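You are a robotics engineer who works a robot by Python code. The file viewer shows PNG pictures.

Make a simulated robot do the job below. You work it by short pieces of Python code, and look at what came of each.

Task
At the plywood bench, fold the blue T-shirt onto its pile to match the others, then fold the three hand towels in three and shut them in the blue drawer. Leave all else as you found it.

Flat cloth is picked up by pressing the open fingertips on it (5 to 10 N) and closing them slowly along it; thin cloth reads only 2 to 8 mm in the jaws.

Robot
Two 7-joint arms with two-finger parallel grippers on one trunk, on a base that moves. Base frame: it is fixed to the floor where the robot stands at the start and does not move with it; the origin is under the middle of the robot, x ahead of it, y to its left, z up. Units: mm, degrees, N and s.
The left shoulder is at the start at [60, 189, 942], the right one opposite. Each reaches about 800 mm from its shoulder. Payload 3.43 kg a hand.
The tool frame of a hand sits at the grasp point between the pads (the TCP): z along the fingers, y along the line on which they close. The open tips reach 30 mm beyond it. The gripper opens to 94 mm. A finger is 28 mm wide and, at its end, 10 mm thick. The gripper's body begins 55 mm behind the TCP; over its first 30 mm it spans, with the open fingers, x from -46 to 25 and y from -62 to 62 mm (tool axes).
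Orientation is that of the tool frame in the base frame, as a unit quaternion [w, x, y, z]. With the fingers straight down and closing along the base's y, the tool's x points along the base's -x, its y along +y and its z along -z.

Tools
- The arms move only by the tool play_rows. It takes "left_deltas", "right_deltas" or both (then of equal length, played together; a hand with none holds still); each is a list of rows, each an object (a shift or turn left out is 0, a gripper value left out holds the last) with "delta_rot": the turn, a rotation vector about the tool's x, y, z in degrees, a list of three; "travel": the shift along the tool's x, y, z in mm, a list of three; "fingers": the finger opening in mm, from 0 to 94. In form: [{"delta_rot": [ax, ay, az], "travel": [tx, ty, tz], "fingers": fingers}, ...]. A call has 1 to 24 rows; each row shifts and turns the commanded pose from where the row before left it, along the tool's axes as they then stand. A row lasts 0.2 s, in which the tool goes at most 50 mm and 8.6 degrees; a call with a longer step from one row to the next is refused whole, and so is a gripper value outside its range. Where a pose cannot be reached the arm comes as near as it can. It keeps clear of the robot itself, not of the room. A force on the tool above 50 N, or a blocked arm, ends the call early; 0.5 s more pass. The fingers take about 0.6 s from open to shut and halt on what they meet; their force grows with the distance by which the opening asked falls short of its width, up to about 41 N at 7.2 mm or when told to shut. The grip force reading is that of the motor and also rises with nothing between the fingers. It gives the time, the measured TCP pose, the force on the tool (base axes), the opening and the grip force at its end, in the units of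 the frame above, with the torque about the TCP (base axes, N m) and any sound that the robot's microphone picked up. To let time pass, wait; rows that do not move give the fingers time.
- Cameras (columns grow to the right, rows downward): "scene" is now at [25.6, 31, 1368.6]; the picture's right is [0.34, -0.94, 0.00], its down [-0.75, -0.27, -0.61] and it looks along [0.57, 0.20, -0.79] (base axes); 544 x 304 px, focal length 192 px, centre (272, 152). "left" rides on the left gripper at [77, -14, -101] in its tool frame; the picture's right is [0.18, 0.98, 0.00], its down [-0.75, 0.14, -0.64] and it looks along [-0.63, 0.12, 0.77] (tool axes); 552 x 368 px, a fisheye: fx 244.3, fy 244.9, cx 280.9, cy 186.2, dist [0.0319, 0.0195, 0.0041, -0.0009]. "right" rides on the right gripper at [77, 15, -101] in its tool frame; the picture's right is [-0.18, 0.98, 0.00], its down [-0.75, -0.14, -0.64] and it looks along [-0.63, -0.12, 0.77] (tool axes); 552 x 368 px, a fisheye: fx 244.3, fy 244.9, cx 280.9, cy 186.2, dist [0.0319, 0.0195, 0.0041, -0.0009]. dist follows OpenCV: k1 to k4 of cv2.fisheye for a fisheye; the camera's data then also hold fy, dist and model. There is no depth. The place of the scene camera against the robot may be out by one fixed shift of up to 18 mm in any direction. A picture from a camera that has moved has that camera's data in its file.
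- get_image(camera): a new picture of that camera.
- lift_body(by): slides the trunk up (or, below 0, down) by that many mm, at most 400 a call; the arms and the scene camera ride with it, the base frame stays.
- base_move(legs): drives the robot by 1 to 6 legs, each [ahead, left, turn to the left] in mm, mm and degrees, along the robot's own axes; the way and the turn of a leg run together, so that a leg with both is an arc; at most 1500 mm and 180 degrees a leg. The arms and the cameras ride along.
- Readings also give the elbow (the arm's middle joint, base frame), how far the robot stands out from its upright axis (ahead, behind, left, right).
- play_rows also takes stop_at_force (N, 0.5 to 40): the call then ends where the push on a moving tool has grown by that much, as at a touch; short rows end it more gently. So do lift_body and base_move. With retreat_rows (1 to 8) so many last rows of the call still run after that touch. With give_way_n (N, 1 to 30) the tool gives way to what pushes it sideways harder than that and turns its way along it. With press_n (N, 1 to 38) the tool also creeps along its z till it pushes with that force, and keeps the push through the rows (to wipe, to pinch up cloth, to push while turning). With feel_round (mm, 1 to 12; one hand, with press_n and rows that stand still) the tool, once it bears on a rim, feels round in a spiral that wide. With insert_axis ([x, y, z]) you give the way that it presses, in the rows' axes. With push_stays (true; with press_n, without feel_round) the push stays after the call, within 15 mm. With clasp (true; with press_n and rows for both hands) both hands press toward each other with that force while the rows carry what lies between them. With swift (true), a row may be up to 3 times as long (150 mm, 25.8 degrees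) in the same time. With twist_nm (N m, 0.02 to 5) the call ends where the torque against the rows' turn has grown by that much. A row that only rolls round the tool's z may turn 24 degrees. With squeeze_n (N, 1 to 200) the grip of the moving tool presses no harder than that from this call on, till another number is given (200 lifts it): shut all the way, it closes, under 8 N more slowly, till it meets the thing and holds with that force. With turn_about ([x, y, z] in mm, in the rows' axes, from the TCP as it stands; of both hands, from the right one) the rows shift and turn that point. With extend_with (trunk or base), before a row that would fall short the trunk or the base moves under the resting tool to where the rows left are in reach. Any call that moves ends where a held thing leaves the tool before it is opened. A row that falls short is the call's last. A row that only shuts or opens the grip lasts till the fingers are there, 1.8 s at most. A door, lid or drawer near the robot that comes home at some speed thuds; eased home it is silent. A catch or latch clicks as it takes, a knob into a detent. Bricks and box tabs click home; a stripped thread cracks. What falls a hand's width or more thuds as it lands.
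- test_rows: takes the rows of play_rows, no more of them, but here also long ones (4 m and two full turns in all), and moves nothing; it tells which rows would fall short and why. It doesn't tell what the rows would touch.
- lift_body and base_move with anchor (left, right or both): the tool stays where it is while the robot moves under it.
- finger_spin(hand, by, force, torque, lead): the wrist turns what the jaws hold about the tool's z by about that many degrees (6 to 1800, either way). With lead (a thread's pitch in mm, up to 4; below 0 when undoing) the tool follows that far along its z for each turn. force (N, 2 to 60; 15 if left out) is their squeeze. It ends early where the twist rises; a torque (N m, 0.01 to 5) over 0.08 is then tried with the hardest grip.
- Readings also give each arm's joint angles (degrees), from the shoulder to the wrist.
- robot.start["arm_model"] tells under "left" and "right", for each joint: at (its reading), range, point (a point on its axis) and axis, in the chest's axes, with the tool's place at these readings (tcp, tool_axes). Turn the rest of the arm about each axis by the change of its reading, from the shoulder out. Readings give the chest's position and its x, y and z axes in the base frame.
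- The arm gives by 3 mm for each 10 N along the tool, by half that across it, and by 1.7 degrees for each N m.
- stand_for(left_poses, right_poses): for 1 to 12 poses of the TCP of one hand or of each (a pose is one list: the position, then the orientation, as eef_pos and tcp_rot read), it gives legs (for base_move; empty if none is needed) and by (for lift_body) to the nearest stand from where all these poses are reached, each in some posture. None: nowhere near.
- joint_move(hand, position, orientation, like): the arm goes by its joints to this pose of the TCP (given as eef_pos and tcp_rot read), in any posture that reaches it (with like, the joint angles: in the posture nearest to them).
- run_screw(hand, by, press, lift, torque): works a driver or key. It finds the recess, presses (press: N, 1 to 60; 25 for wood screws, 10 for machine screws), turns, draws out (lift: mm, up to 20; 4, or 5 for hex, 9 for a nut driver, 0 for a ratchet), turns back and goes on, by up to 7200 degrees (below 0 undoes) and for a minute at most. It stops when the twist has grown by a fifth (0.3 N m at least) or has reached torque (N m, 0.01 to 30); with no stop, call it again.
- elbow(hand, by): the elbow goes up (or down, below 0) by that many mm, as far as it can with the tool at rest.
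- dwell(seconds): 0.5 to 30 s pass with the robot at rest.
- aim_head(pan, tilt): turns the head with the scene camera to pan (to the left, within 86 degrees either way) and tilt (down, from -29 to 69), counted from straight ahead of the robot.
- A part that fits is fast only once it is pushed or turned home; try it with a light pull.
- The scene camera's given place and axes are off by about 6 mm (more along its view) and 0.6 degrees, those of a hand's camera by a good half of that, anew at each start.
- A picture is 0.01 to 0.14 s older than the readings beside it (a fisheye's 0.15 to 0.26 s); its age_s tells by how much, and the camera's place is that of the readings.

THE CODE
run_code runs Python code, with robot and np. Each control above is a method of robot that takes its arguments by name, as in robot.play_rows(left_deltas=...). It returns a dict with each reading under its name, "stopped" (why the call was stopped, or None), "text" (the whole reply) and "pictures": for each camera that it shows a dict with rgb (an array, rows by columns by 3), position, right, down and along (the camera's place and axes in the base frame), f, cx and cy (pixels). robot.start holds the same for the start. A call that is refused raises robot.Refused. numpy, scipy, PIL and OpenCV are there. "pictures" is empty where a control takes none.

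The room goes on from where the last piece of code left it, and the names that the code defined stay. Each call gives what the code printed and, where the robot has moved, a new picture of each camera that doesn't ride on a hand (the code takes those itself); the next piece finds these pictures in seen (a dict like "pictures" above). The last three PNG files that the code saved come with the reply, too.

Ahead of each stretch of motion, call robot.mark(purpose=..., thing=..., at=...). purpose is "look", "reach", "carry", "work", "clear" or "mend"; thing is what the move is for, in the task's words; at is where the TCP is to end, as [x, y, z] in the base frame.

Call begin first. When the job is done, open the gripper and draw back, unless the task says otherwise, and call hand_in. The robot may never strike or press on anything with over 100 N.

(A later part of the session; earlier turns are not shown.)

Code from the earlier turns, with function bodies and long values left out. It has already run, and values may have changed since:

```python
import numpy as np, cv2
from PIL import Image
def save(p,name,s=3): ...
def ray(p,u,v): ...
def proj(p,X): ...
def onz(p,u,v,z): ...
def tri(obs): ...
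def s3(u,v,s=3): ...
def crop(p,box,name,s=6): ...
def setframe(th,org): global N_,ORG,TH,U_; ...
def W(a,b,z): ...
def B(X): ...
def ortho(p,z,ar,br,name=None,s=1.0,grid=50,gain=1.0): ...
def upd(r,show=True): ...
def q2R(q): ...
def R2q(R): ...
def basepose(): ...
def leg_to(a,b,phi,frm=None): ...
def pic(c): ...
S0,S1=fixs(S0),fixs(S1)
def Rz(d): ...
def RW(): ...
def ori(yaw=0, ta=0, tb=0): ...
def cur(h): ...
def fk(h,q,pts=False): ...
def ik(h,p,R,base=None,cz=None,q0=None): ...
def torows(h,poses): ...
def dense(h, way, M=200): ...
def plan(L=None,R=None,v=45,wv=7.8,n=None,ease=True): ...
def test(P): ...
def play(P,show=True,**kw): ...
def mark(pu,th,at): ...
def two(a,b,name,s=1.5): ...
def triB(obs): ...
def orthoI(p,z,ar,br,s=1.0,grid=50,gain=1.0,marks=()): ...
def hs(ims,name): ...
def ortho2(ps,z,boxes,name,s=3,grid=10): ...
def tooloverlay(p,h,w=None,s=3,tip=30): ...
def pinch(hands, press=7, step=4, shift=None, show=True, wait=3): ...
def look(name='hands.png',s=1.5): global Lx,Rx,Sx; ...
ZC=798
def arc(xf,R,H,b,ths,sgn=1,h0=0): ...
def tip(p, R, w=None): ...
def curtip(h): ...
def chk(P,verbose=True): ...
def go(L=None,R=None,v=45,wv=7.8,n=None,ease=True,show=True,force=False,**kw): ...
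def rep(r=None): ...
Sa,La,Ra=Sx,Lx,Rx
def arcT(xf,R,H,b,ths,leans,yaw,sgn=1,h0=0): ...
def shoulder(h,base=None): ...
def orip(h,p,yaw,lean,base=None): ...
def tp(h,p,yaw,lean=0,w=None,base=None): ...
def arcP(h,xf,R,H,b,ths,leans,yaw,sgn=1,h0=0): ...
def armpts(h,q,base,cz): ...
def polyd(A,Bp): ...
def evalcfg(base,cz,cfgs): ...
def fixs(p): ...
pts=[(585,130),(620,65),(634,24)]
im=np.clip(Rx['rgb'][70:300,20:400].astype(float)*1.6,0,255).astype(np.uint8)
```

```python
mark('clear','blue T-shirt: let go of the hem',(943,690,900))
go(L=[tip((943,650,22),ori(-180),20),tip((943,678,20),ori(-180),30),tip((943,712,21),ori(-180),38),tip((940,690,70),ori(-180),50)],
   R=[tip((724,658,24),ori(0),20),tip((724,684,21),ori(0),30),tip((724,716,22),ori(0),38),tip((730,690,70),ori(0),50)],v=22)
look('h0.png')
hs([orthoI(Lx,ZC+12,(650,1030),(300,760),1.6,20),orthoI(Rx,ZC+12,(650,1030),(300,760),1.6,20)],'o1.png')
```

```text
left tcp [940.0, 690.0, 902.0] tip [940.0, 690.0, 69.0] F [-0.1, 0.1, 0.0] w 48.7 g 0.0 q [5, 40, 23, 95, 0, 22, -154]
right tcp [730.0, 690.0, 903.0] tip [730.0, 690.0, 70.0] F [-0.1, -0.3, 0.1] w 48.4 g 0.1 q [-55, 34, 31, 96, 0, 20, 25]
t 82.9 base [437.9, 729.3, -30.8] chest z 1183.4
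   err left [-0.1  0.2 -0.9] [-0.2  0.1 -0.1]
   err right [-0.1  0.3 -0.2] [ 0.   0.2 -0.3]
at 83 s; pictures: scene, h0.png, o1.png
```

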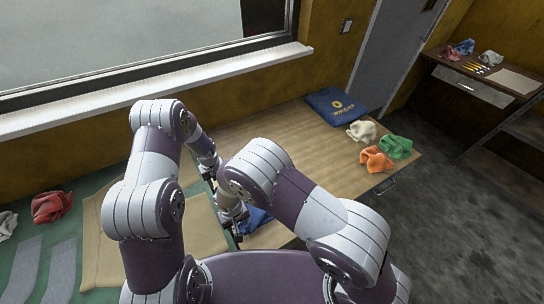

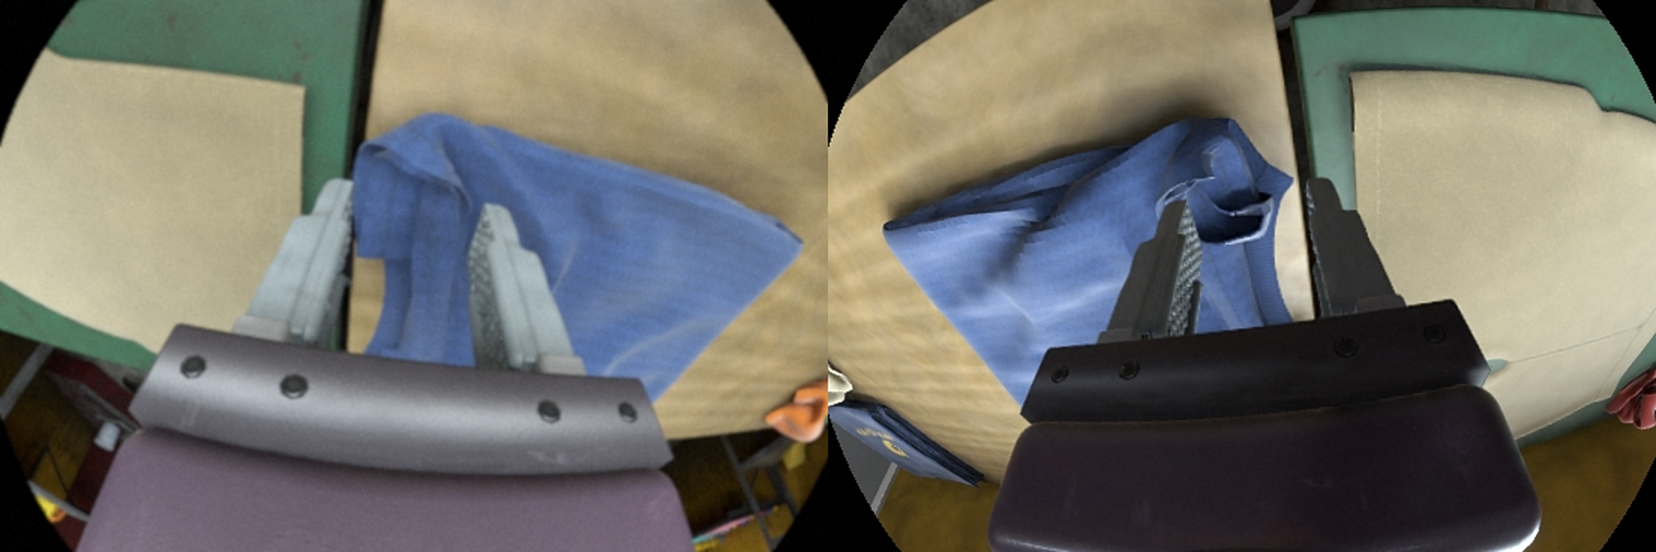

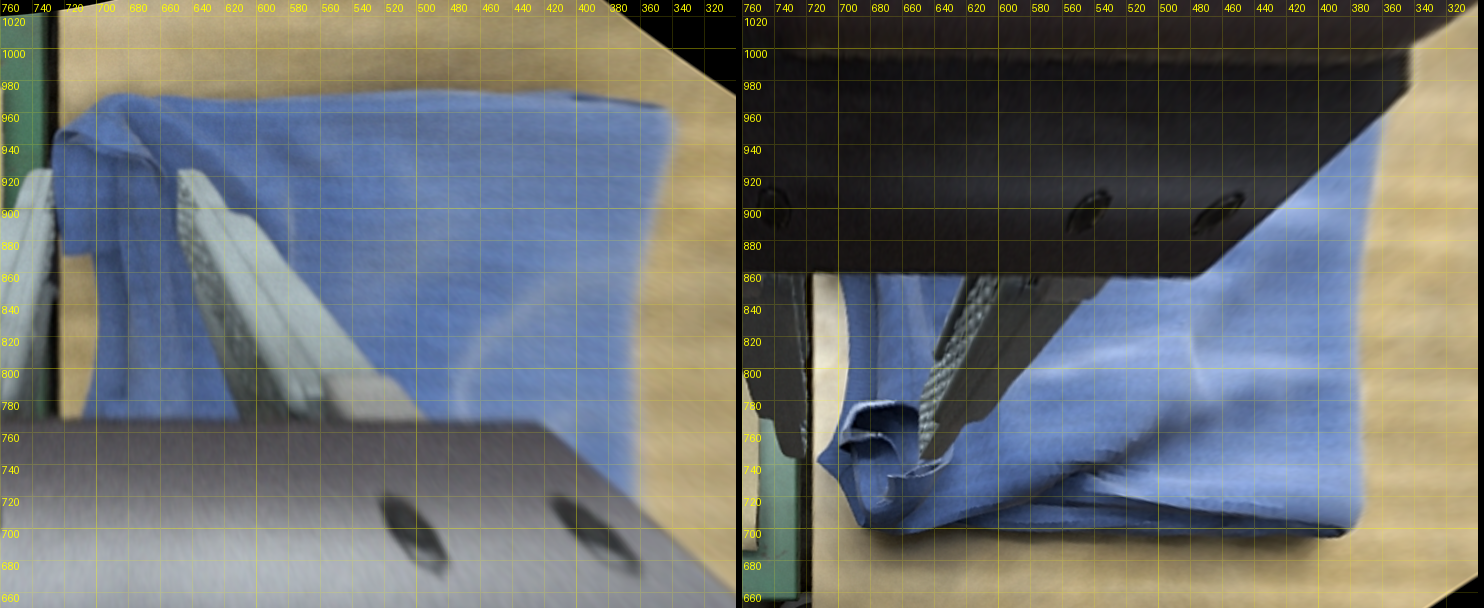

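```python
def zoom(p,box,s,gain=1.0):
    im=np.clip(p['rgb'][box[1]:box[3],box[0]:box[2]].astype(float)*gain,0,255).astype(np.uint8); return np.array(Image.fromarray(im).resize((im.shape[1]*s,im.shape[0]*s),Image.BICUBIC))
hs([zoom(Lx,(210,60,390,260),5,1.2),zoom(Rx,(170,60,340,260),5,1.6)],'c1.png')
```

```text
at 83 s; pictures: c1.png
```

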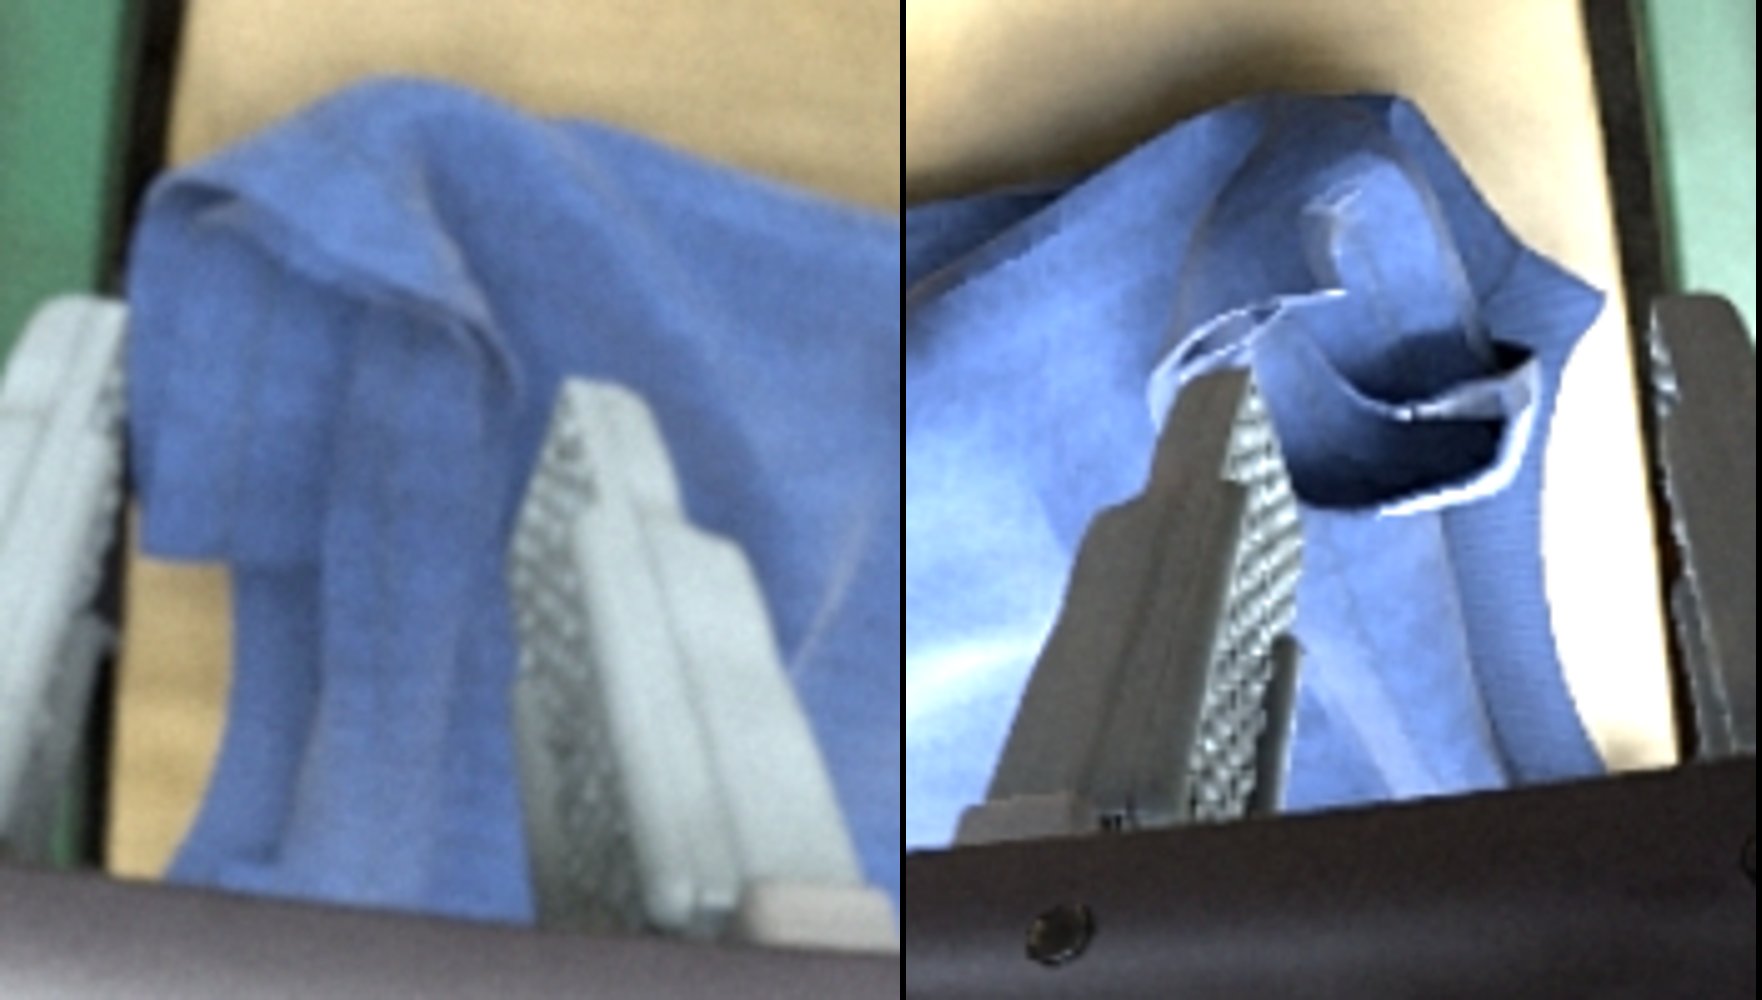

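```python
Sc=Sx
hs([zoom(S1,(320,15,420,115),5),zoom(Sa,(335,60,445,160),5),zoom(Sc,(285,10,385,130),5)],'c1.png')
```

```text
at 83 s; pictures: c1.png
```

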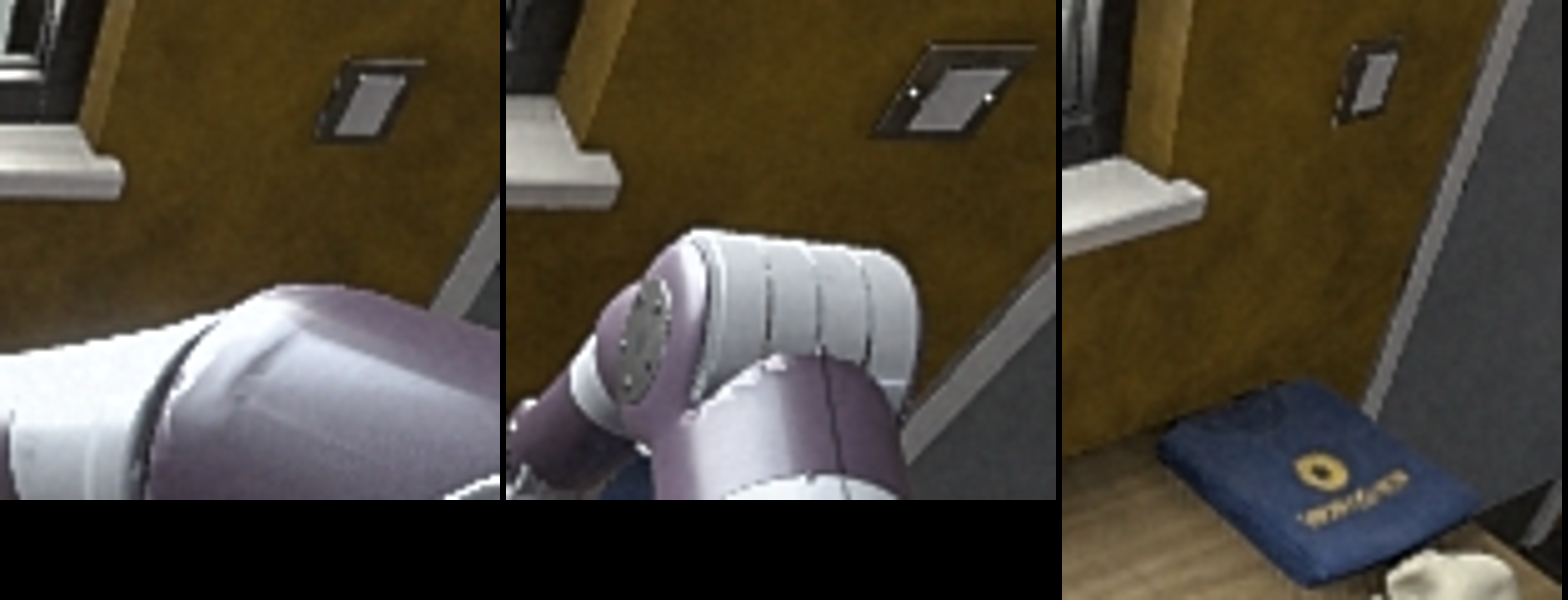

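```python
def zp(u,v,x0,box,s): return (box[0]+(u-x0+.5)/s-.5,box[1]+(v+.5)/s-.5)
f1=lambda u,v:(S1,*zp(u,v,0,(320,15),5)); f2=lambda u,v:(Sa,*zp(u,v,506,(335,60),5)); f3=lambda u,v:(Sc,*zp(u,v,1062,(285,10),5))
print('sill front top',triB([f1(124,172),f2(621,180),f3(1208,196)]))
print('sill back top',triB([f1(118,157),f2(609,152),f3(1190,179)]))
print('switch',triB([f1(371,104),f2(956,99),f3(1373,83)]))
g=lambda u,v:(S0,*zp(u,v,0,(200,35),8))
print('logo',triB([g(885,203),f3(1323,470)]))
print('far left',triB([g(684,97),f3(1168,428)]),'far right',triB([g(1035,97),f3(1318,381)]))
print('near left',triB([g(700,325),f3(1308,578)]),'near right',triB([g(1117,315),f3(1478,500)]))
print('bench back',B(onz(*f3(1100,444),797)).round())
```

```text
sill front top (array([1322. ,  -94.4, 1111.7]), [0.9, 4.4, 4.6])
sill back top (array([1356.5,  -94. , 1115.1]), [2.1, 4.8, 3.2])
switch (array([1349.9, -352.6, 1171. ]), [0.8, 3.1, 3.2])
logo (array([1126.2, -196.7,  815.9]), [1.4, 1.4])
far left (array([1284.4,  -59.9,  824.1]), [6.1, 6.1]) far right (array([1277.6, -324.8,  821.1]), [3.0, 3.0])
near left (array([997.9, -62.7, 795.9]), [1.9, 1.9]) near right (array([ 986. , -334.2,  811.6]), [4.2, 4.2])
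bench back [1338.    8.  797.]
at 83 s; pictures: none, as the robot has not moved
```

```python
mark('reach','blue T-shirt: its folded end',(940,392,845))
bp=basepose()
r=upd(robot.base_move(legs=[leg_to(bp[0],bp[1]-300,bp[2])]))
look('h0.png')
hs([orthoI(Lx,ZC+12,(660,1020),(300,560),2.4,20),orthoI(Rx,ZC+12,(660,1020),(300,560),2.4,20)],'o1.png')
```

```text
left tcp [940.0, 393.0, 902.0] tip [940.0, 393.0, 69.0] F [0.0, 0.1, 0.1] w 48.7 g 0.0 q [5, 40, 23, 95, 0, 22, -154]
right tcp [730.0, 392.0, 902.0] tip [730.0, 392.0, 70.0] F [0.2, -0.1, 0.2] w 48.4 g 0.0 q [-55, 34, 31, 96, 0, 20, 25]
t 85.5 base [438.0, 432.7, -30.5] chest z 1183.3
at 85 s; pictures: scene, h0.png, o1.png
```

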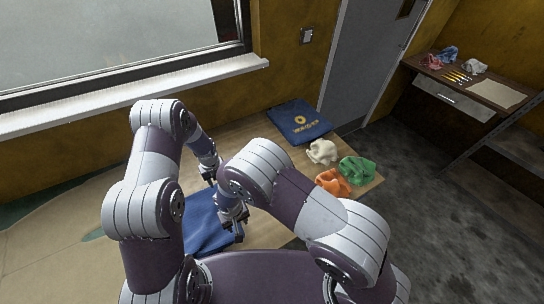

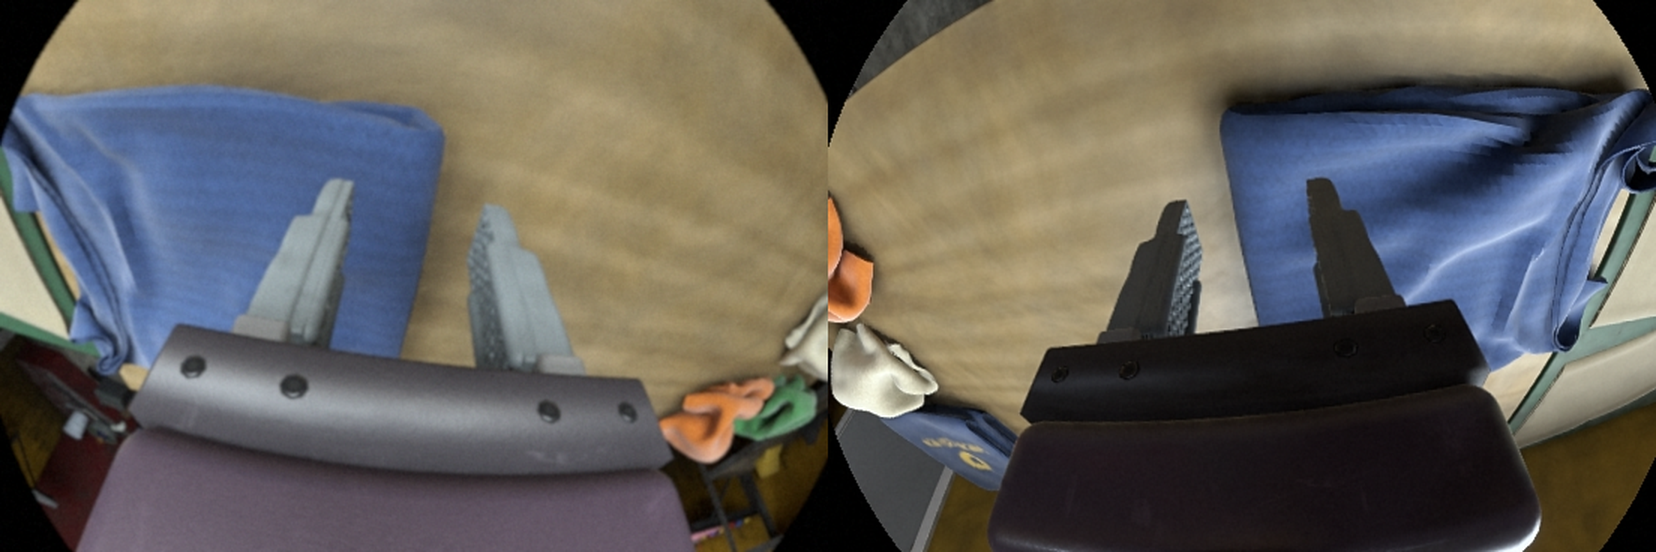

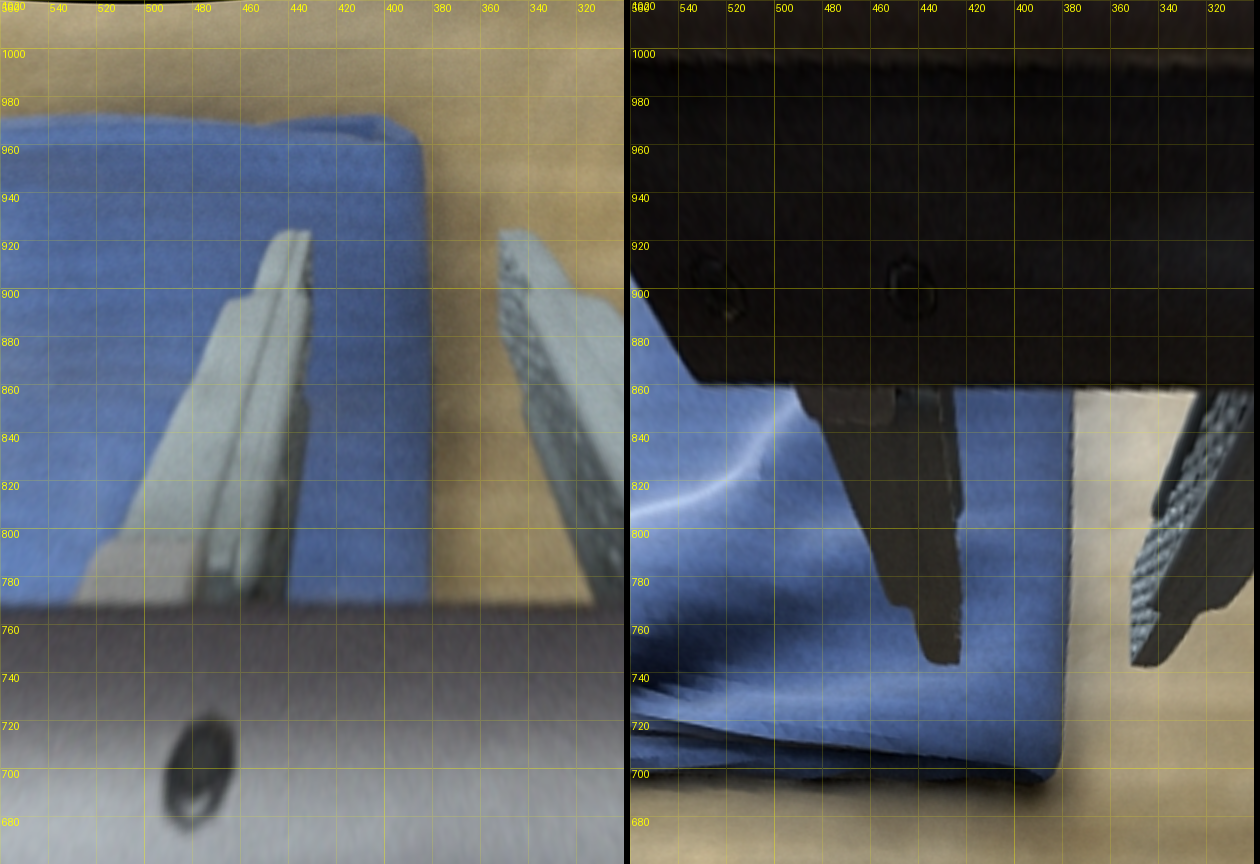

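```python
go(L=[tip((938,399,12),ori(-180,0,8),52)],R=[tip((731,398,12),ori(0,0,8),52)],v=25)
mark('work','blue T-shirt: pinch the folded end',(938,420,842))
pinch(['left','right'],press=7,shift={'left':(0,21,3),'right':(0,21,3)},wait=4)
look()
```

```text
left tcp [938.0, 395.0, 845.0] tip [938.0, 399.0, 12.0] F [0.1, 0.3, 0.3] w 51.9 g 0.0 q [1, 50, 25, 86, -18, 24, -134]
right tcp [730.0, 394.0, 845.0] tip [731.0, 398.0, 12.0] F [0.5, -0.2, 0.2] w 51.6 g 0.1 q [-51, 37, 44, 85, 33, 13, -11]
t 87.3 base [438.0, 432.7, -30.5] chest z 1183.5
   err left [ 0.4  0.2 -0. ] [-0.1 -0.1  0.2]
   err right [-0.6 -0.1  0.4] [-0.2 -0.3 -0.1]
left tcp [939.0, 415.0, 839.0] tip [939.0, 419.0, 6.0] F [0.6, -2.2, 9.6] w 8.1 g 32.4 q [4, 50, 26, 87, -20, 21, -134]
right tcp [730.0, 415.0, 842.0] tip [731.0, 419.0, 10.0] F [0.8, -1.2, 11.0] w 7.5 g 22.8 q [-54, 39, 41, 84, 32, 14, -7]
t 91.1 base [438.0, 432.7, -30.5] chest z 1183.5
at 91 s; pictures: scene, hands.png
```

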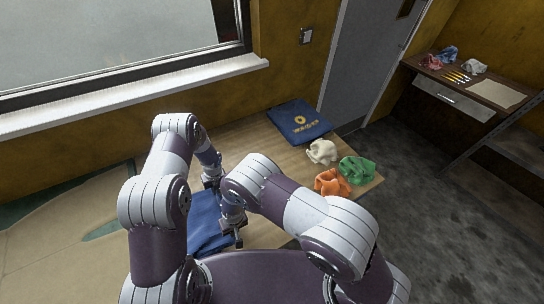

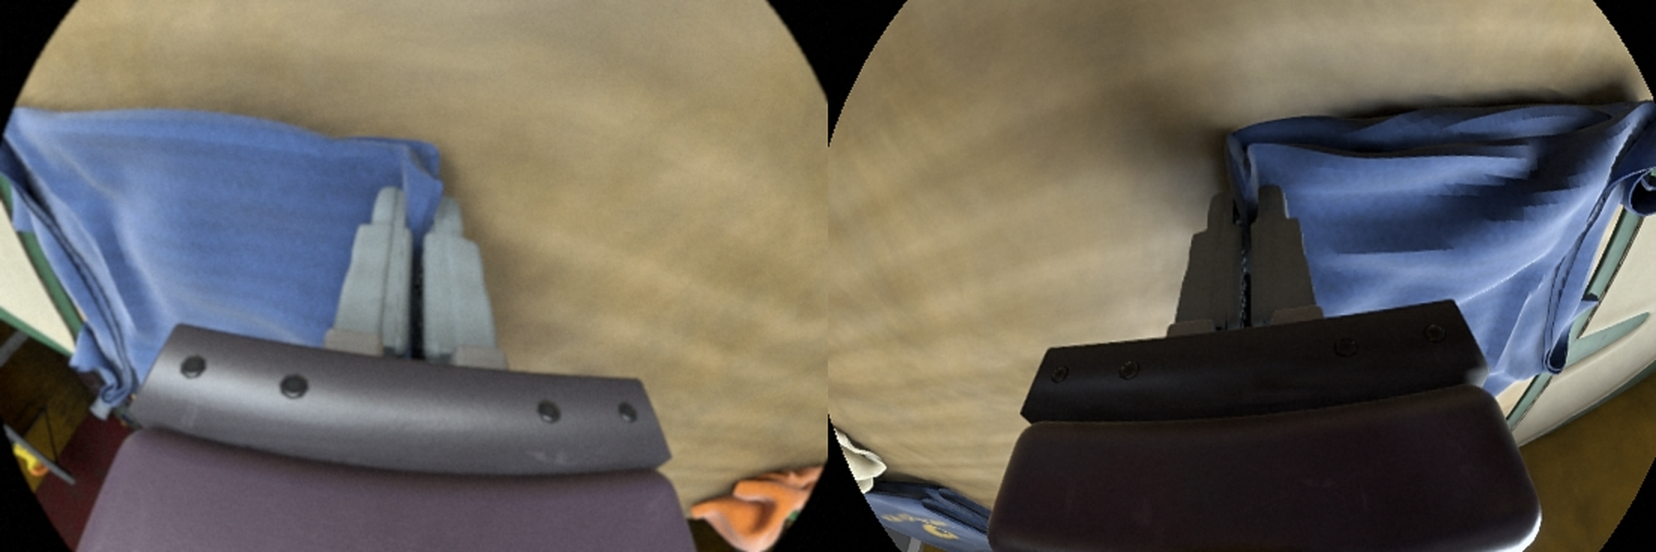

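```python
mark('carry','blue T-shirt onto its pile',(1000,-80,870))
pts=[(425,60,5),(455,130,0),(470,165,0)]
go(L=[tip((940,b,h),ori(-180,0,t)) for b,h,t in pts],R=[tip((731,b,h),ori(0,0,t)) for b,h,t in pts],v=30,show=False)
r=upd(robot.lift_body(by=200))
look()
save(Sx,'scene.png')
```

```text
right hand would fall short: row 4, 5, 6, 7 (row 4: the arm would meet the robot's body; short by 25.0 mm and 2.0 degrees; the last pose is in reach with the trunk moved by 200.0 mm; with extend_with the robot looks for a place from which the rows are in reach)
Traceback (most recent call last):
  File "code43", line 4, in <module>
    go(L=[tip((940,b,h),ori(-180,0,t)) for b,h,t in pts],R=[tip((731,b,h),ori(0,0,t)) for b,h,t in pts],v=30,show=False)
    ~~^^^^^^^^^^^^^^^^^^^^^^^^^^^^^^^^^^^^^^^^^^^^^^^^^^^^^^^^^^^^^^^^^^^^^^^^^^^^^^^^^^^^^^^^^^^^^^^^^^^^^^^^^^^^^^^^^^
  File "code16", line 10, in go
    if not force and not chk(P): raise RuntimeError('out of reach, nothing moved')
                                 ^^^^^^^^^^^^^^^^^^^^^^^^^^^^^^^^^^^^^^^^^^^^^^^^^
RuntimeError: out of reach, nothing moved
at 91 s; pictures: scene
```

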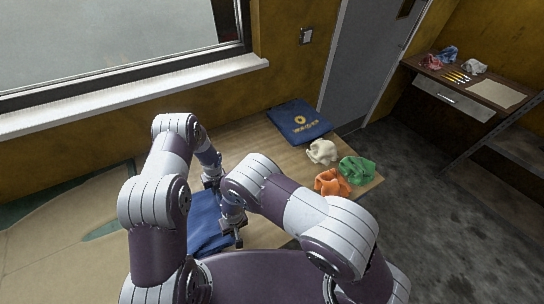

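```python
r=upd(robot.lift_body(by=200),False)
pts=[(25,410,285,4),(60,390,365,0)]
go(L=[tip((940+da,b,h),ori(-180,0,t)) for da,b,h,t in pts[:1]]+[tip((975,400,362),ori(-180,4,-2))],R=[tip((731+da,b,h),ori(0,0,t)) for da,b,h,t in pts[:1]]+[tip((766,400,362),ori(0,0,0))],v=32)
look()
save(Sx,'scene.png')
```

```text
left tcp [973.0, 401.0, 1196.0] tip [975.0, 400.0, 363.0] F [-0.2, 0.3, -0.7] w 7.8 g 30.4 q [8, 30, 16, 98, 1, 31, -158]
right tcp [766.0, 400.0, 1196.0] tip [766.0, 400.0, 363.0] F [0.6, -0.4, -0.6] w 7.2 g 21.4 q [-54, 28, 22, 94, 0, 36, 23]
t 96.1 base [438.0, 432.7, -30.5] chest z 1381.9
   err left [0.1 0.3 0.8] [-0.1  0.1 -0.1]
   err right [0.4 0.1 0.7] [ 0.2  0.1 -0.1]
at 96 s; pictures: scene, hands.png, scene.png
```

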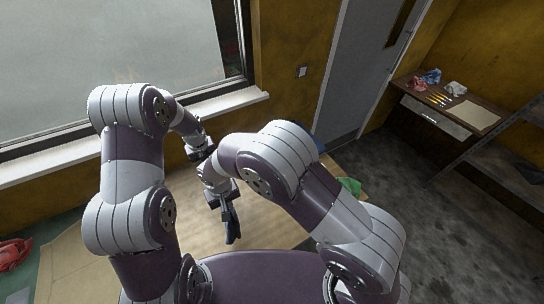

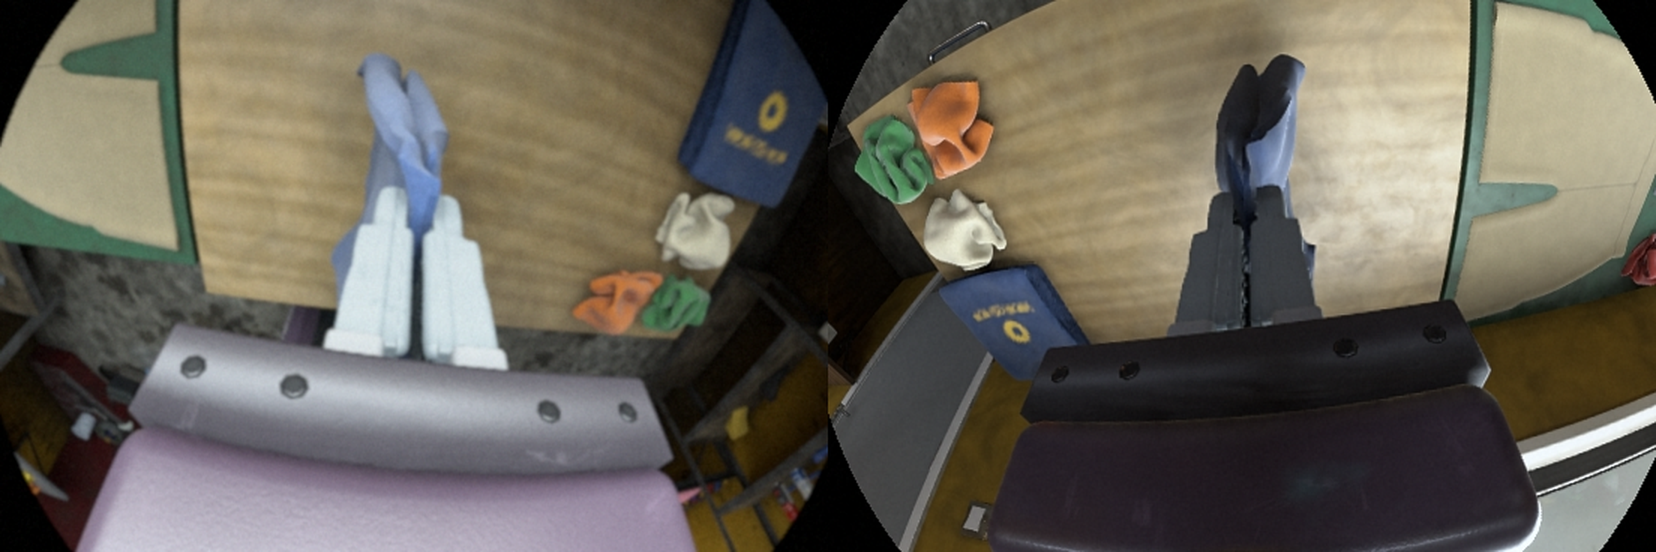

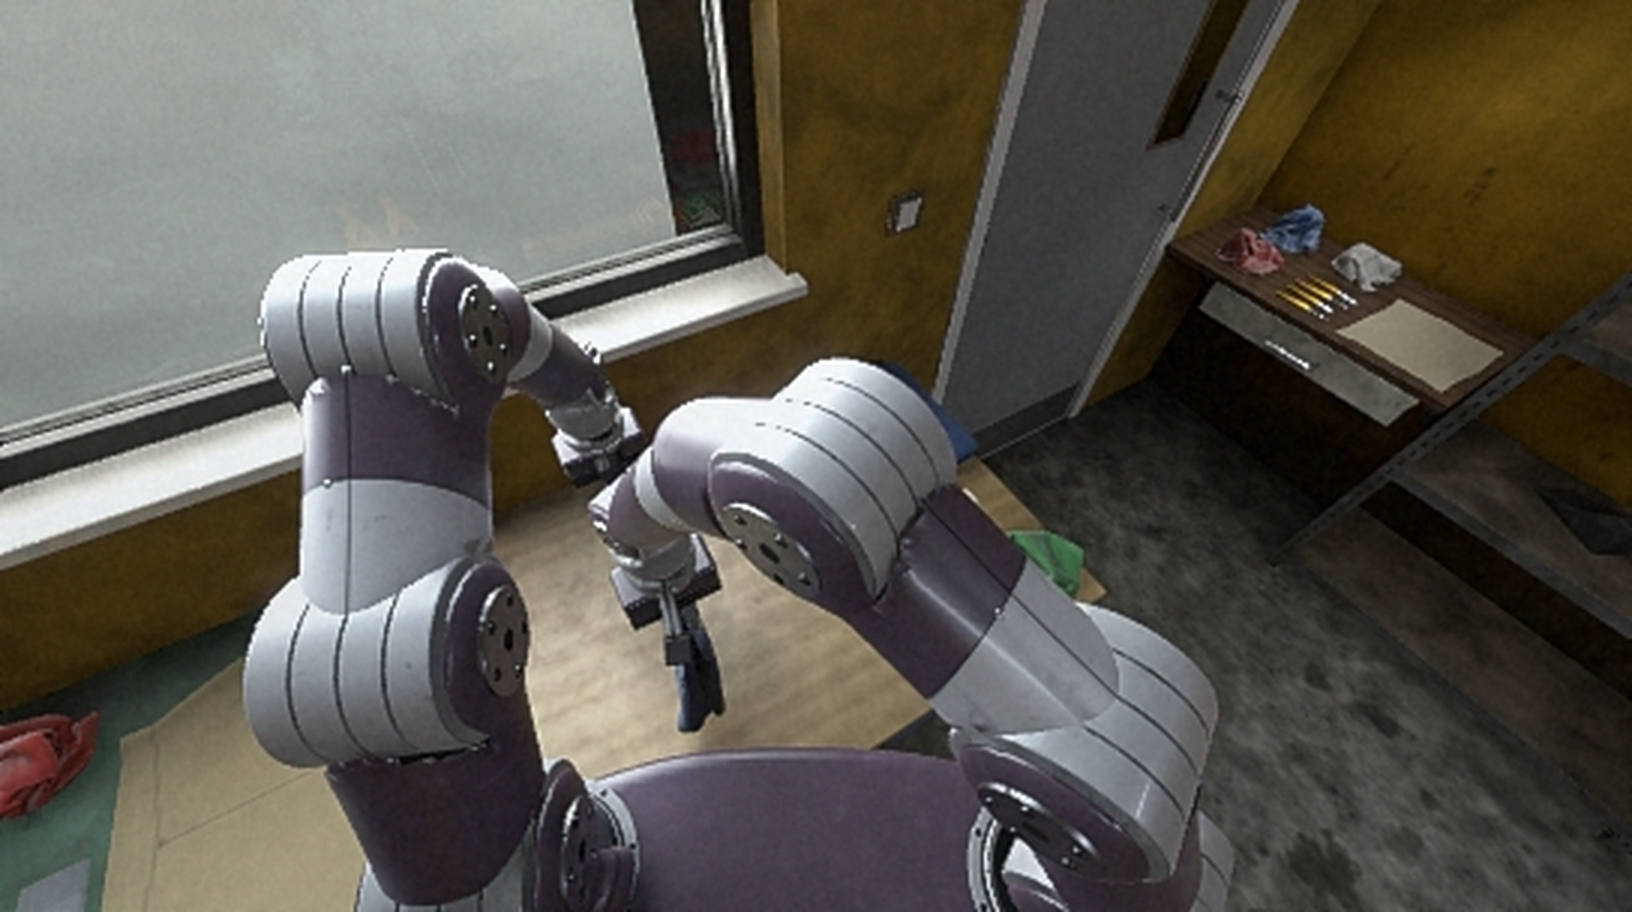

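```python
def pairway(c,th,half,h,lean,base=None,yl=-180,yr=0,w=None):
    d=np.array([np.cos(np.radians(th)),np.sin(np.radians(th))]); c=np.array(c,float)
    pl,pr=c+half*d,c-half*d
    return tp('left',(*pl,h),yl+th,lean,w,base),tp('right',(*pr,h),yr+th,lean,w,base)
bp=basepose(); f=np.array([np.cos(np.radians(bp[2])),np.sin(np.radians(bp[2]))]); c1=bp[:2]+570*f; c0=np.array([870,400.])
ws=[pairway(c0+(c1-c0)*t,(90+bp[2])*t,104.5,364,3+19*t) for t in (0.25,0.5,0.75,1)]
def basepath(leg,frm,n=10):
    out=[]
    for t in np.linspace(0,1,n+1):
        w=np.radians(leg[2])*t; V=np.array([[np.sin(w),-(1-np.cos(w))],[1-np.cos(w),np.sin(w)]])/w if abs(w)>1e-6 else np.eye(2)
        d=Rz(frm[2])[:2,:2]@V@np.array(leg[:2])*t; out.append((frm[0]+d[0],frm[1]+d[1],frm[2]+leg[2]*t))
    return out
leg=leg_to(590,-183,0)
for b in basepath(leg,bp): print(np.round(b),[ (np.array(b[:2])+Rz(b[2])[:2,:2]@np.array(q)).round().tolist() for q in ((570,-140),(570,140),(-107,125))])
P=plan([w[0] for w in ws],[w[1] for w in ws],v=30,wv=6); print(chk(P),len(P['left']))
```

```text
[438. 433. -30.] [[858.0, 23.0], [1000.0, 264.0], [409.0, 595.0]]
[438. 369. -27.] [[879.0, -18.0], [1008.0, 230.0], [401.0, 529.0]]
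[442. 304. -24.] [[903.0, -59.0], [1019.0, 196.0], [396.0, 462.0]]
[449. 241. -21.] [[929.0, -97.0], [1031.0, 164.0], [395.0, 396.0]]
[459. 177. -18.] [[956.0, -135.0], [1044.0, 131.0], [397.0, 330.0]]
[473. 115. -15.] [[986.0, -170.0], [1060.0, 100.0], [402.0, 263.0]]
[490.  53. -12.] [[1017.0, -204.0], [1077.0, 69.0], [412.0, 198.0]]
[510.  -8.  -9.] [[1051.0, -237.0], [1095.0, 40.0], [424.0, 132.0]]
[534. -68.  -6.] [[1086.0, -268.0], [1115.0, 11.0], [441.0, 68.0]]
[ 560. -126.   -3.] [[1122.0, -296.0], [1137.0, -17.0], [460.0, 4.0]]
[ 590. -183.    0.] [[1160.0, -323.0], [1160.0, -43.0], [483.0, -58.0]]
True 13
at 97 s; pictures: scene
```

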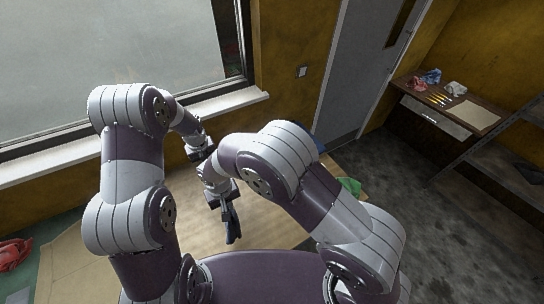

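```python
play(P,show=False)
bp=basepose(); mid=(560,240,-6)
r=upd(robot.base_move(legs=[leg_to(*mid),leg_to(590,-183,0,frm=mid)]))
look()
save(Sx,'scene.png')
hs([orthoI(p,820,(930,1380),(-380,10),1.35,50) for p in (Sx,Lx,Rx)],'o1.png')
```

```text
left tcp [1144.0, -80.0, 1194.0] tip [1155.0, -82.0, 363.0] F [0.1, -0.6, -0.6] w 7.2 g 29.3 q [-9, 35, 18, 91, -1, 14, -80]
right tcp [1143.0, -293.0, 1195.0] tip [1154.0, -292.0, 364.0] F [0.4, 0.2, -0.2] w 7.0 g 20.8 q [-10, 32, 23, 87, -1, 16, -79]
t 105.4 base [582.2, -184.7, -0.3] chest z 1381.9
at 106 s; pictures: scene, hands.png, scene.png, o1.png
```

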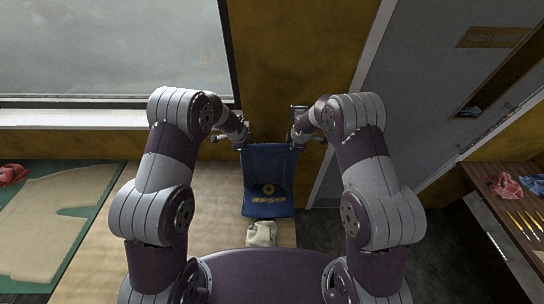

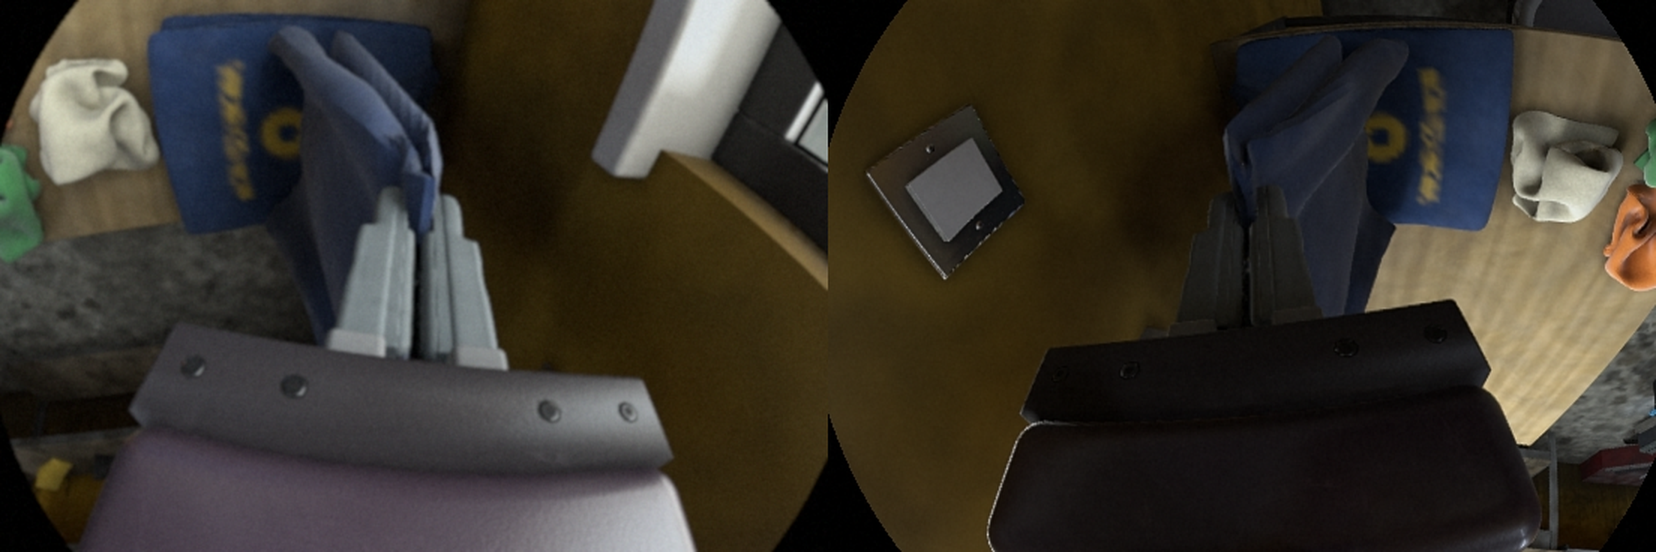

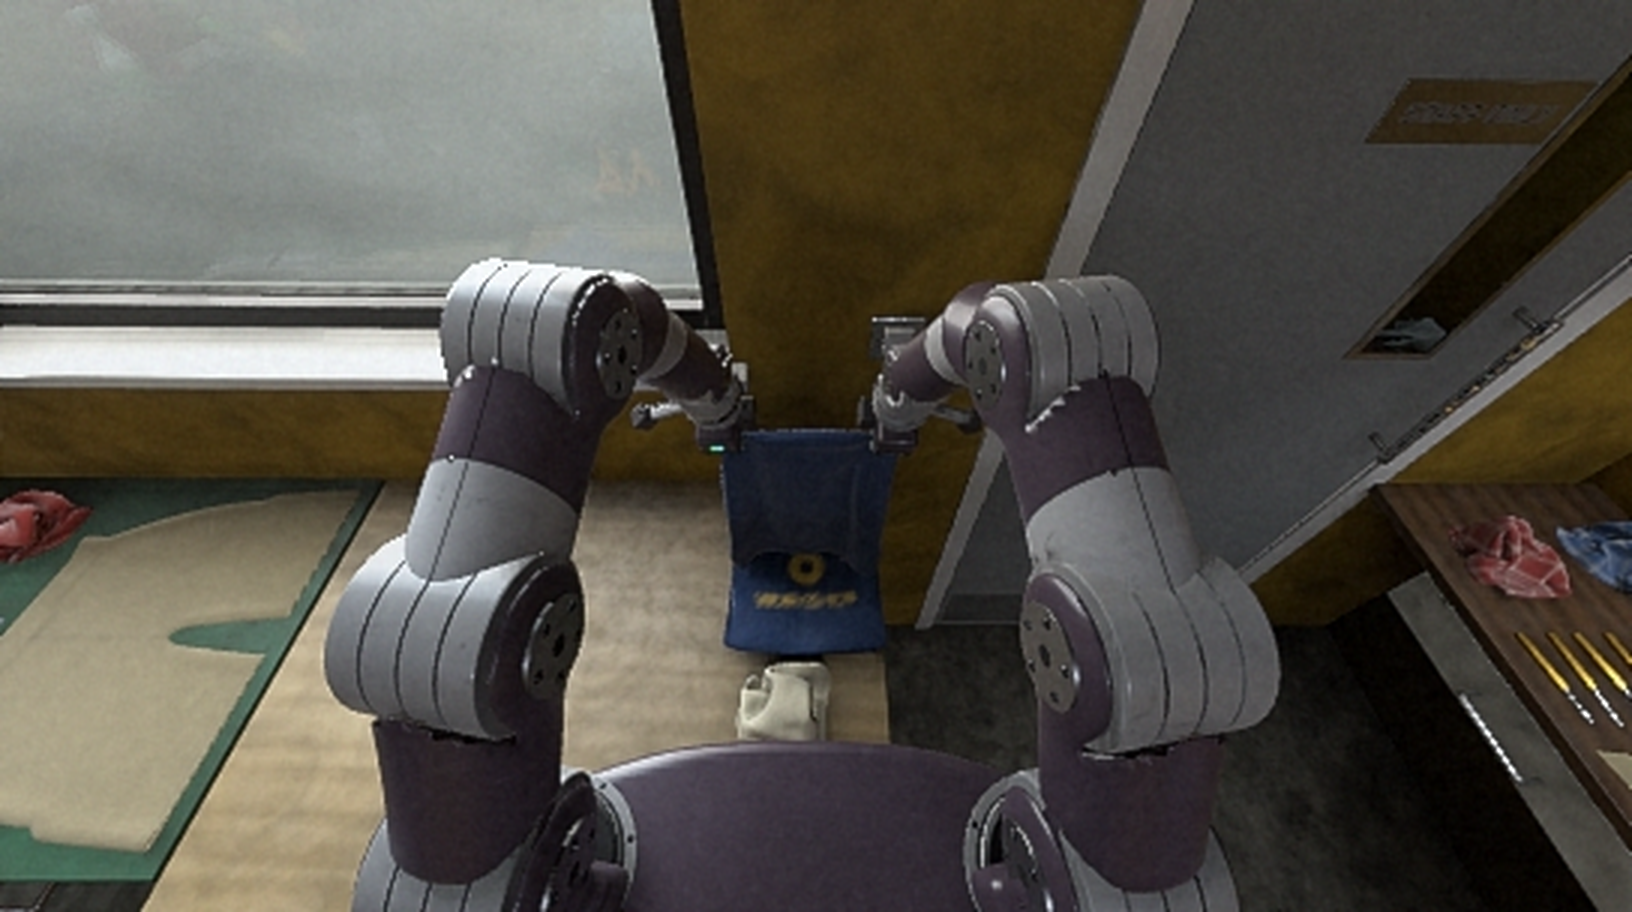

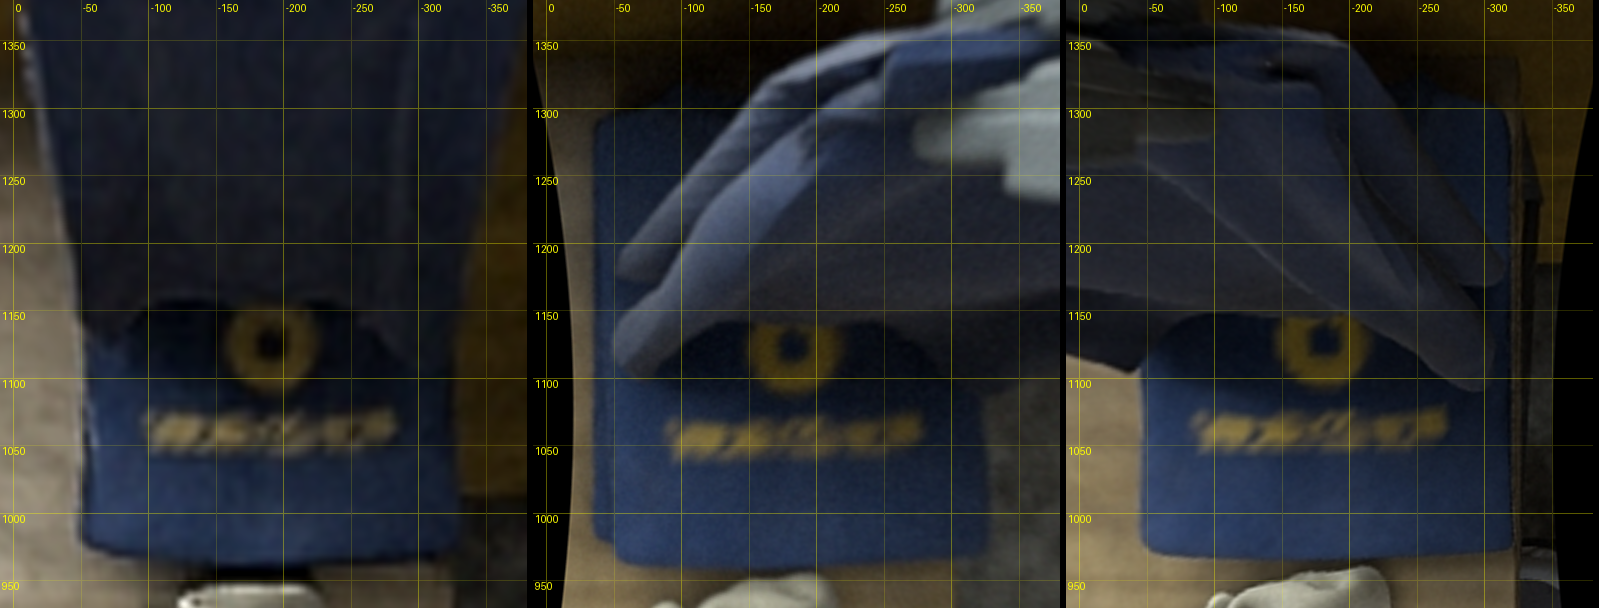

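```python
print('hem L',triB([(Lx,*s3(276,36,1.5)),(Rx,*s3(1394-828,228,1.5))]),'hem R',triB([(Lx,*s3(266,218,1.5)),(Rx,*s3(1407-828,47,1.5))]))
print('logo',triB([(Lx,*s3(284,134,1.5)),(Rx,*s3(1384-828,136,1.5))]))
print('sill',triB([(Lx,*s3(615,177,1.5)),f1(124,172),f3(1208,196)]))
print('switch',triB([(Rx,*s3(954-828,188,1.5)),f1(371,104),f3(1373,83)]))
for z in (840,860,880): print(z,'chest half ends',B(onz(Lx,*s3(340,33,1.5),z)).round(),B(onz(Rx,*s3(1335-828,38,1.5),z)).round())
def lay(pts,cb=-183,half=105):
    return [tp('left',(a,cb+half,h),-90,l) for a,h,l in pts],[tp('right',(a,cb-half,h),90,l) for a,h,l in pts]
Lw,Rw=lay([(1240,362,32),(1302,352,38)]); P=plan(Lw,Rw,v=25); print(chk(P))
```

```text
hem L (array([1105.6,  -56.4,  848.2]), [0.5, 0.5]) hem R (array([1090.5, -299.8,  838.8]), [1.0, 1.0])
logo (array([1120.4, -183.2,  821.7]), [1.7, 1.7])
sill (array([1312.4,  -83.2, 1120.2]), [13.5, 7.1, 7.2])
switch (array([1329.6, -334.1, 1183.4]), [9.7, 6.0, 6.6])
840 chest half ends [1177.  -52.  840.] [1171. -313.  840.]
860 chest half ends [1173.  -49.  860.] [1167. -316.  860.]
880 chest half ends [1169.  -47.  880.] [1163. -319.  880.]
True
at 107 s; pictures: scene
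```

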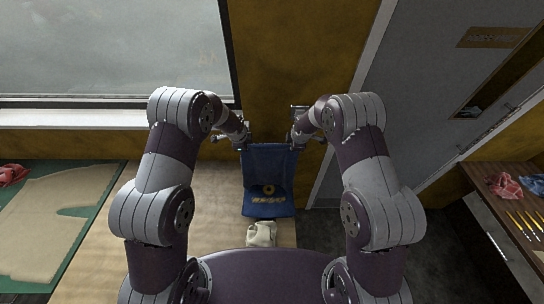

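```python
rep()
mark('carry','blue T-shirt onto its pile',(1002,-78,870))
Lw,Rw=lay([(1240,362,32),(1296,354,38)])
go(Lw,Rw,v=22,show=False)
robot.dwell(seconds=0.8)
Lw,Rw=lay([(1289,326,38),(1255,282,38),(1185,212,38)])
go(Lw,Rw,v=24)
look()
hs([orthoI(p,828,(930,1380),(-380,10),1.35,50,1.3) for p in (Sx,Lx,Rx)],'o1.png')
```

```text
left tcp [1144.0, -80.0, 1194.0] tip [1155.0, -82.0, 363.0] F [0.1, -0.6, -0.6] w 7.2 g 29.3 q [-9, 35, 18, 91, -1, 14, -80]
right tcp [1143.0, -293.0, 1195.0] tip [1154.0, -292.0, 364.0] F [0.4, 0.2, -0.2] w 7.0 g 20.8 q [-10, 32, 23, 87, -1, 16, -79]
t 105.4 base [582.2, -184.7, -0.3] chest z 1381.9
left tcp [1167.0, -76.0, 1038.0] tip [1186.0, -79.0, 211.0] F [-0.2, -0.4, -0.3] w 7.2 g 28.5 q [-9, 55, 30, 78, 1, -22, -82]
right tcp [1168.0, -291.0, 1038.0] tip [1186.0, -288.0, 212.0] F [0.8, 0.5, 0.0] w 7.0 g 20.6 q [-9, 54, 34, 75, 0, -21, -81]
t 112.2 base [582.2, -184.6, -0.3] chest z 1382.0
   err left [ 0.7 -0.6 -0.5] [-0.  -0.1  0.1]
   err right [ 0.7 -0.2 -0.4] [-0.1 -0.1  0.2]
at 112 s; pictures: scene, hands.png, o1.png
```

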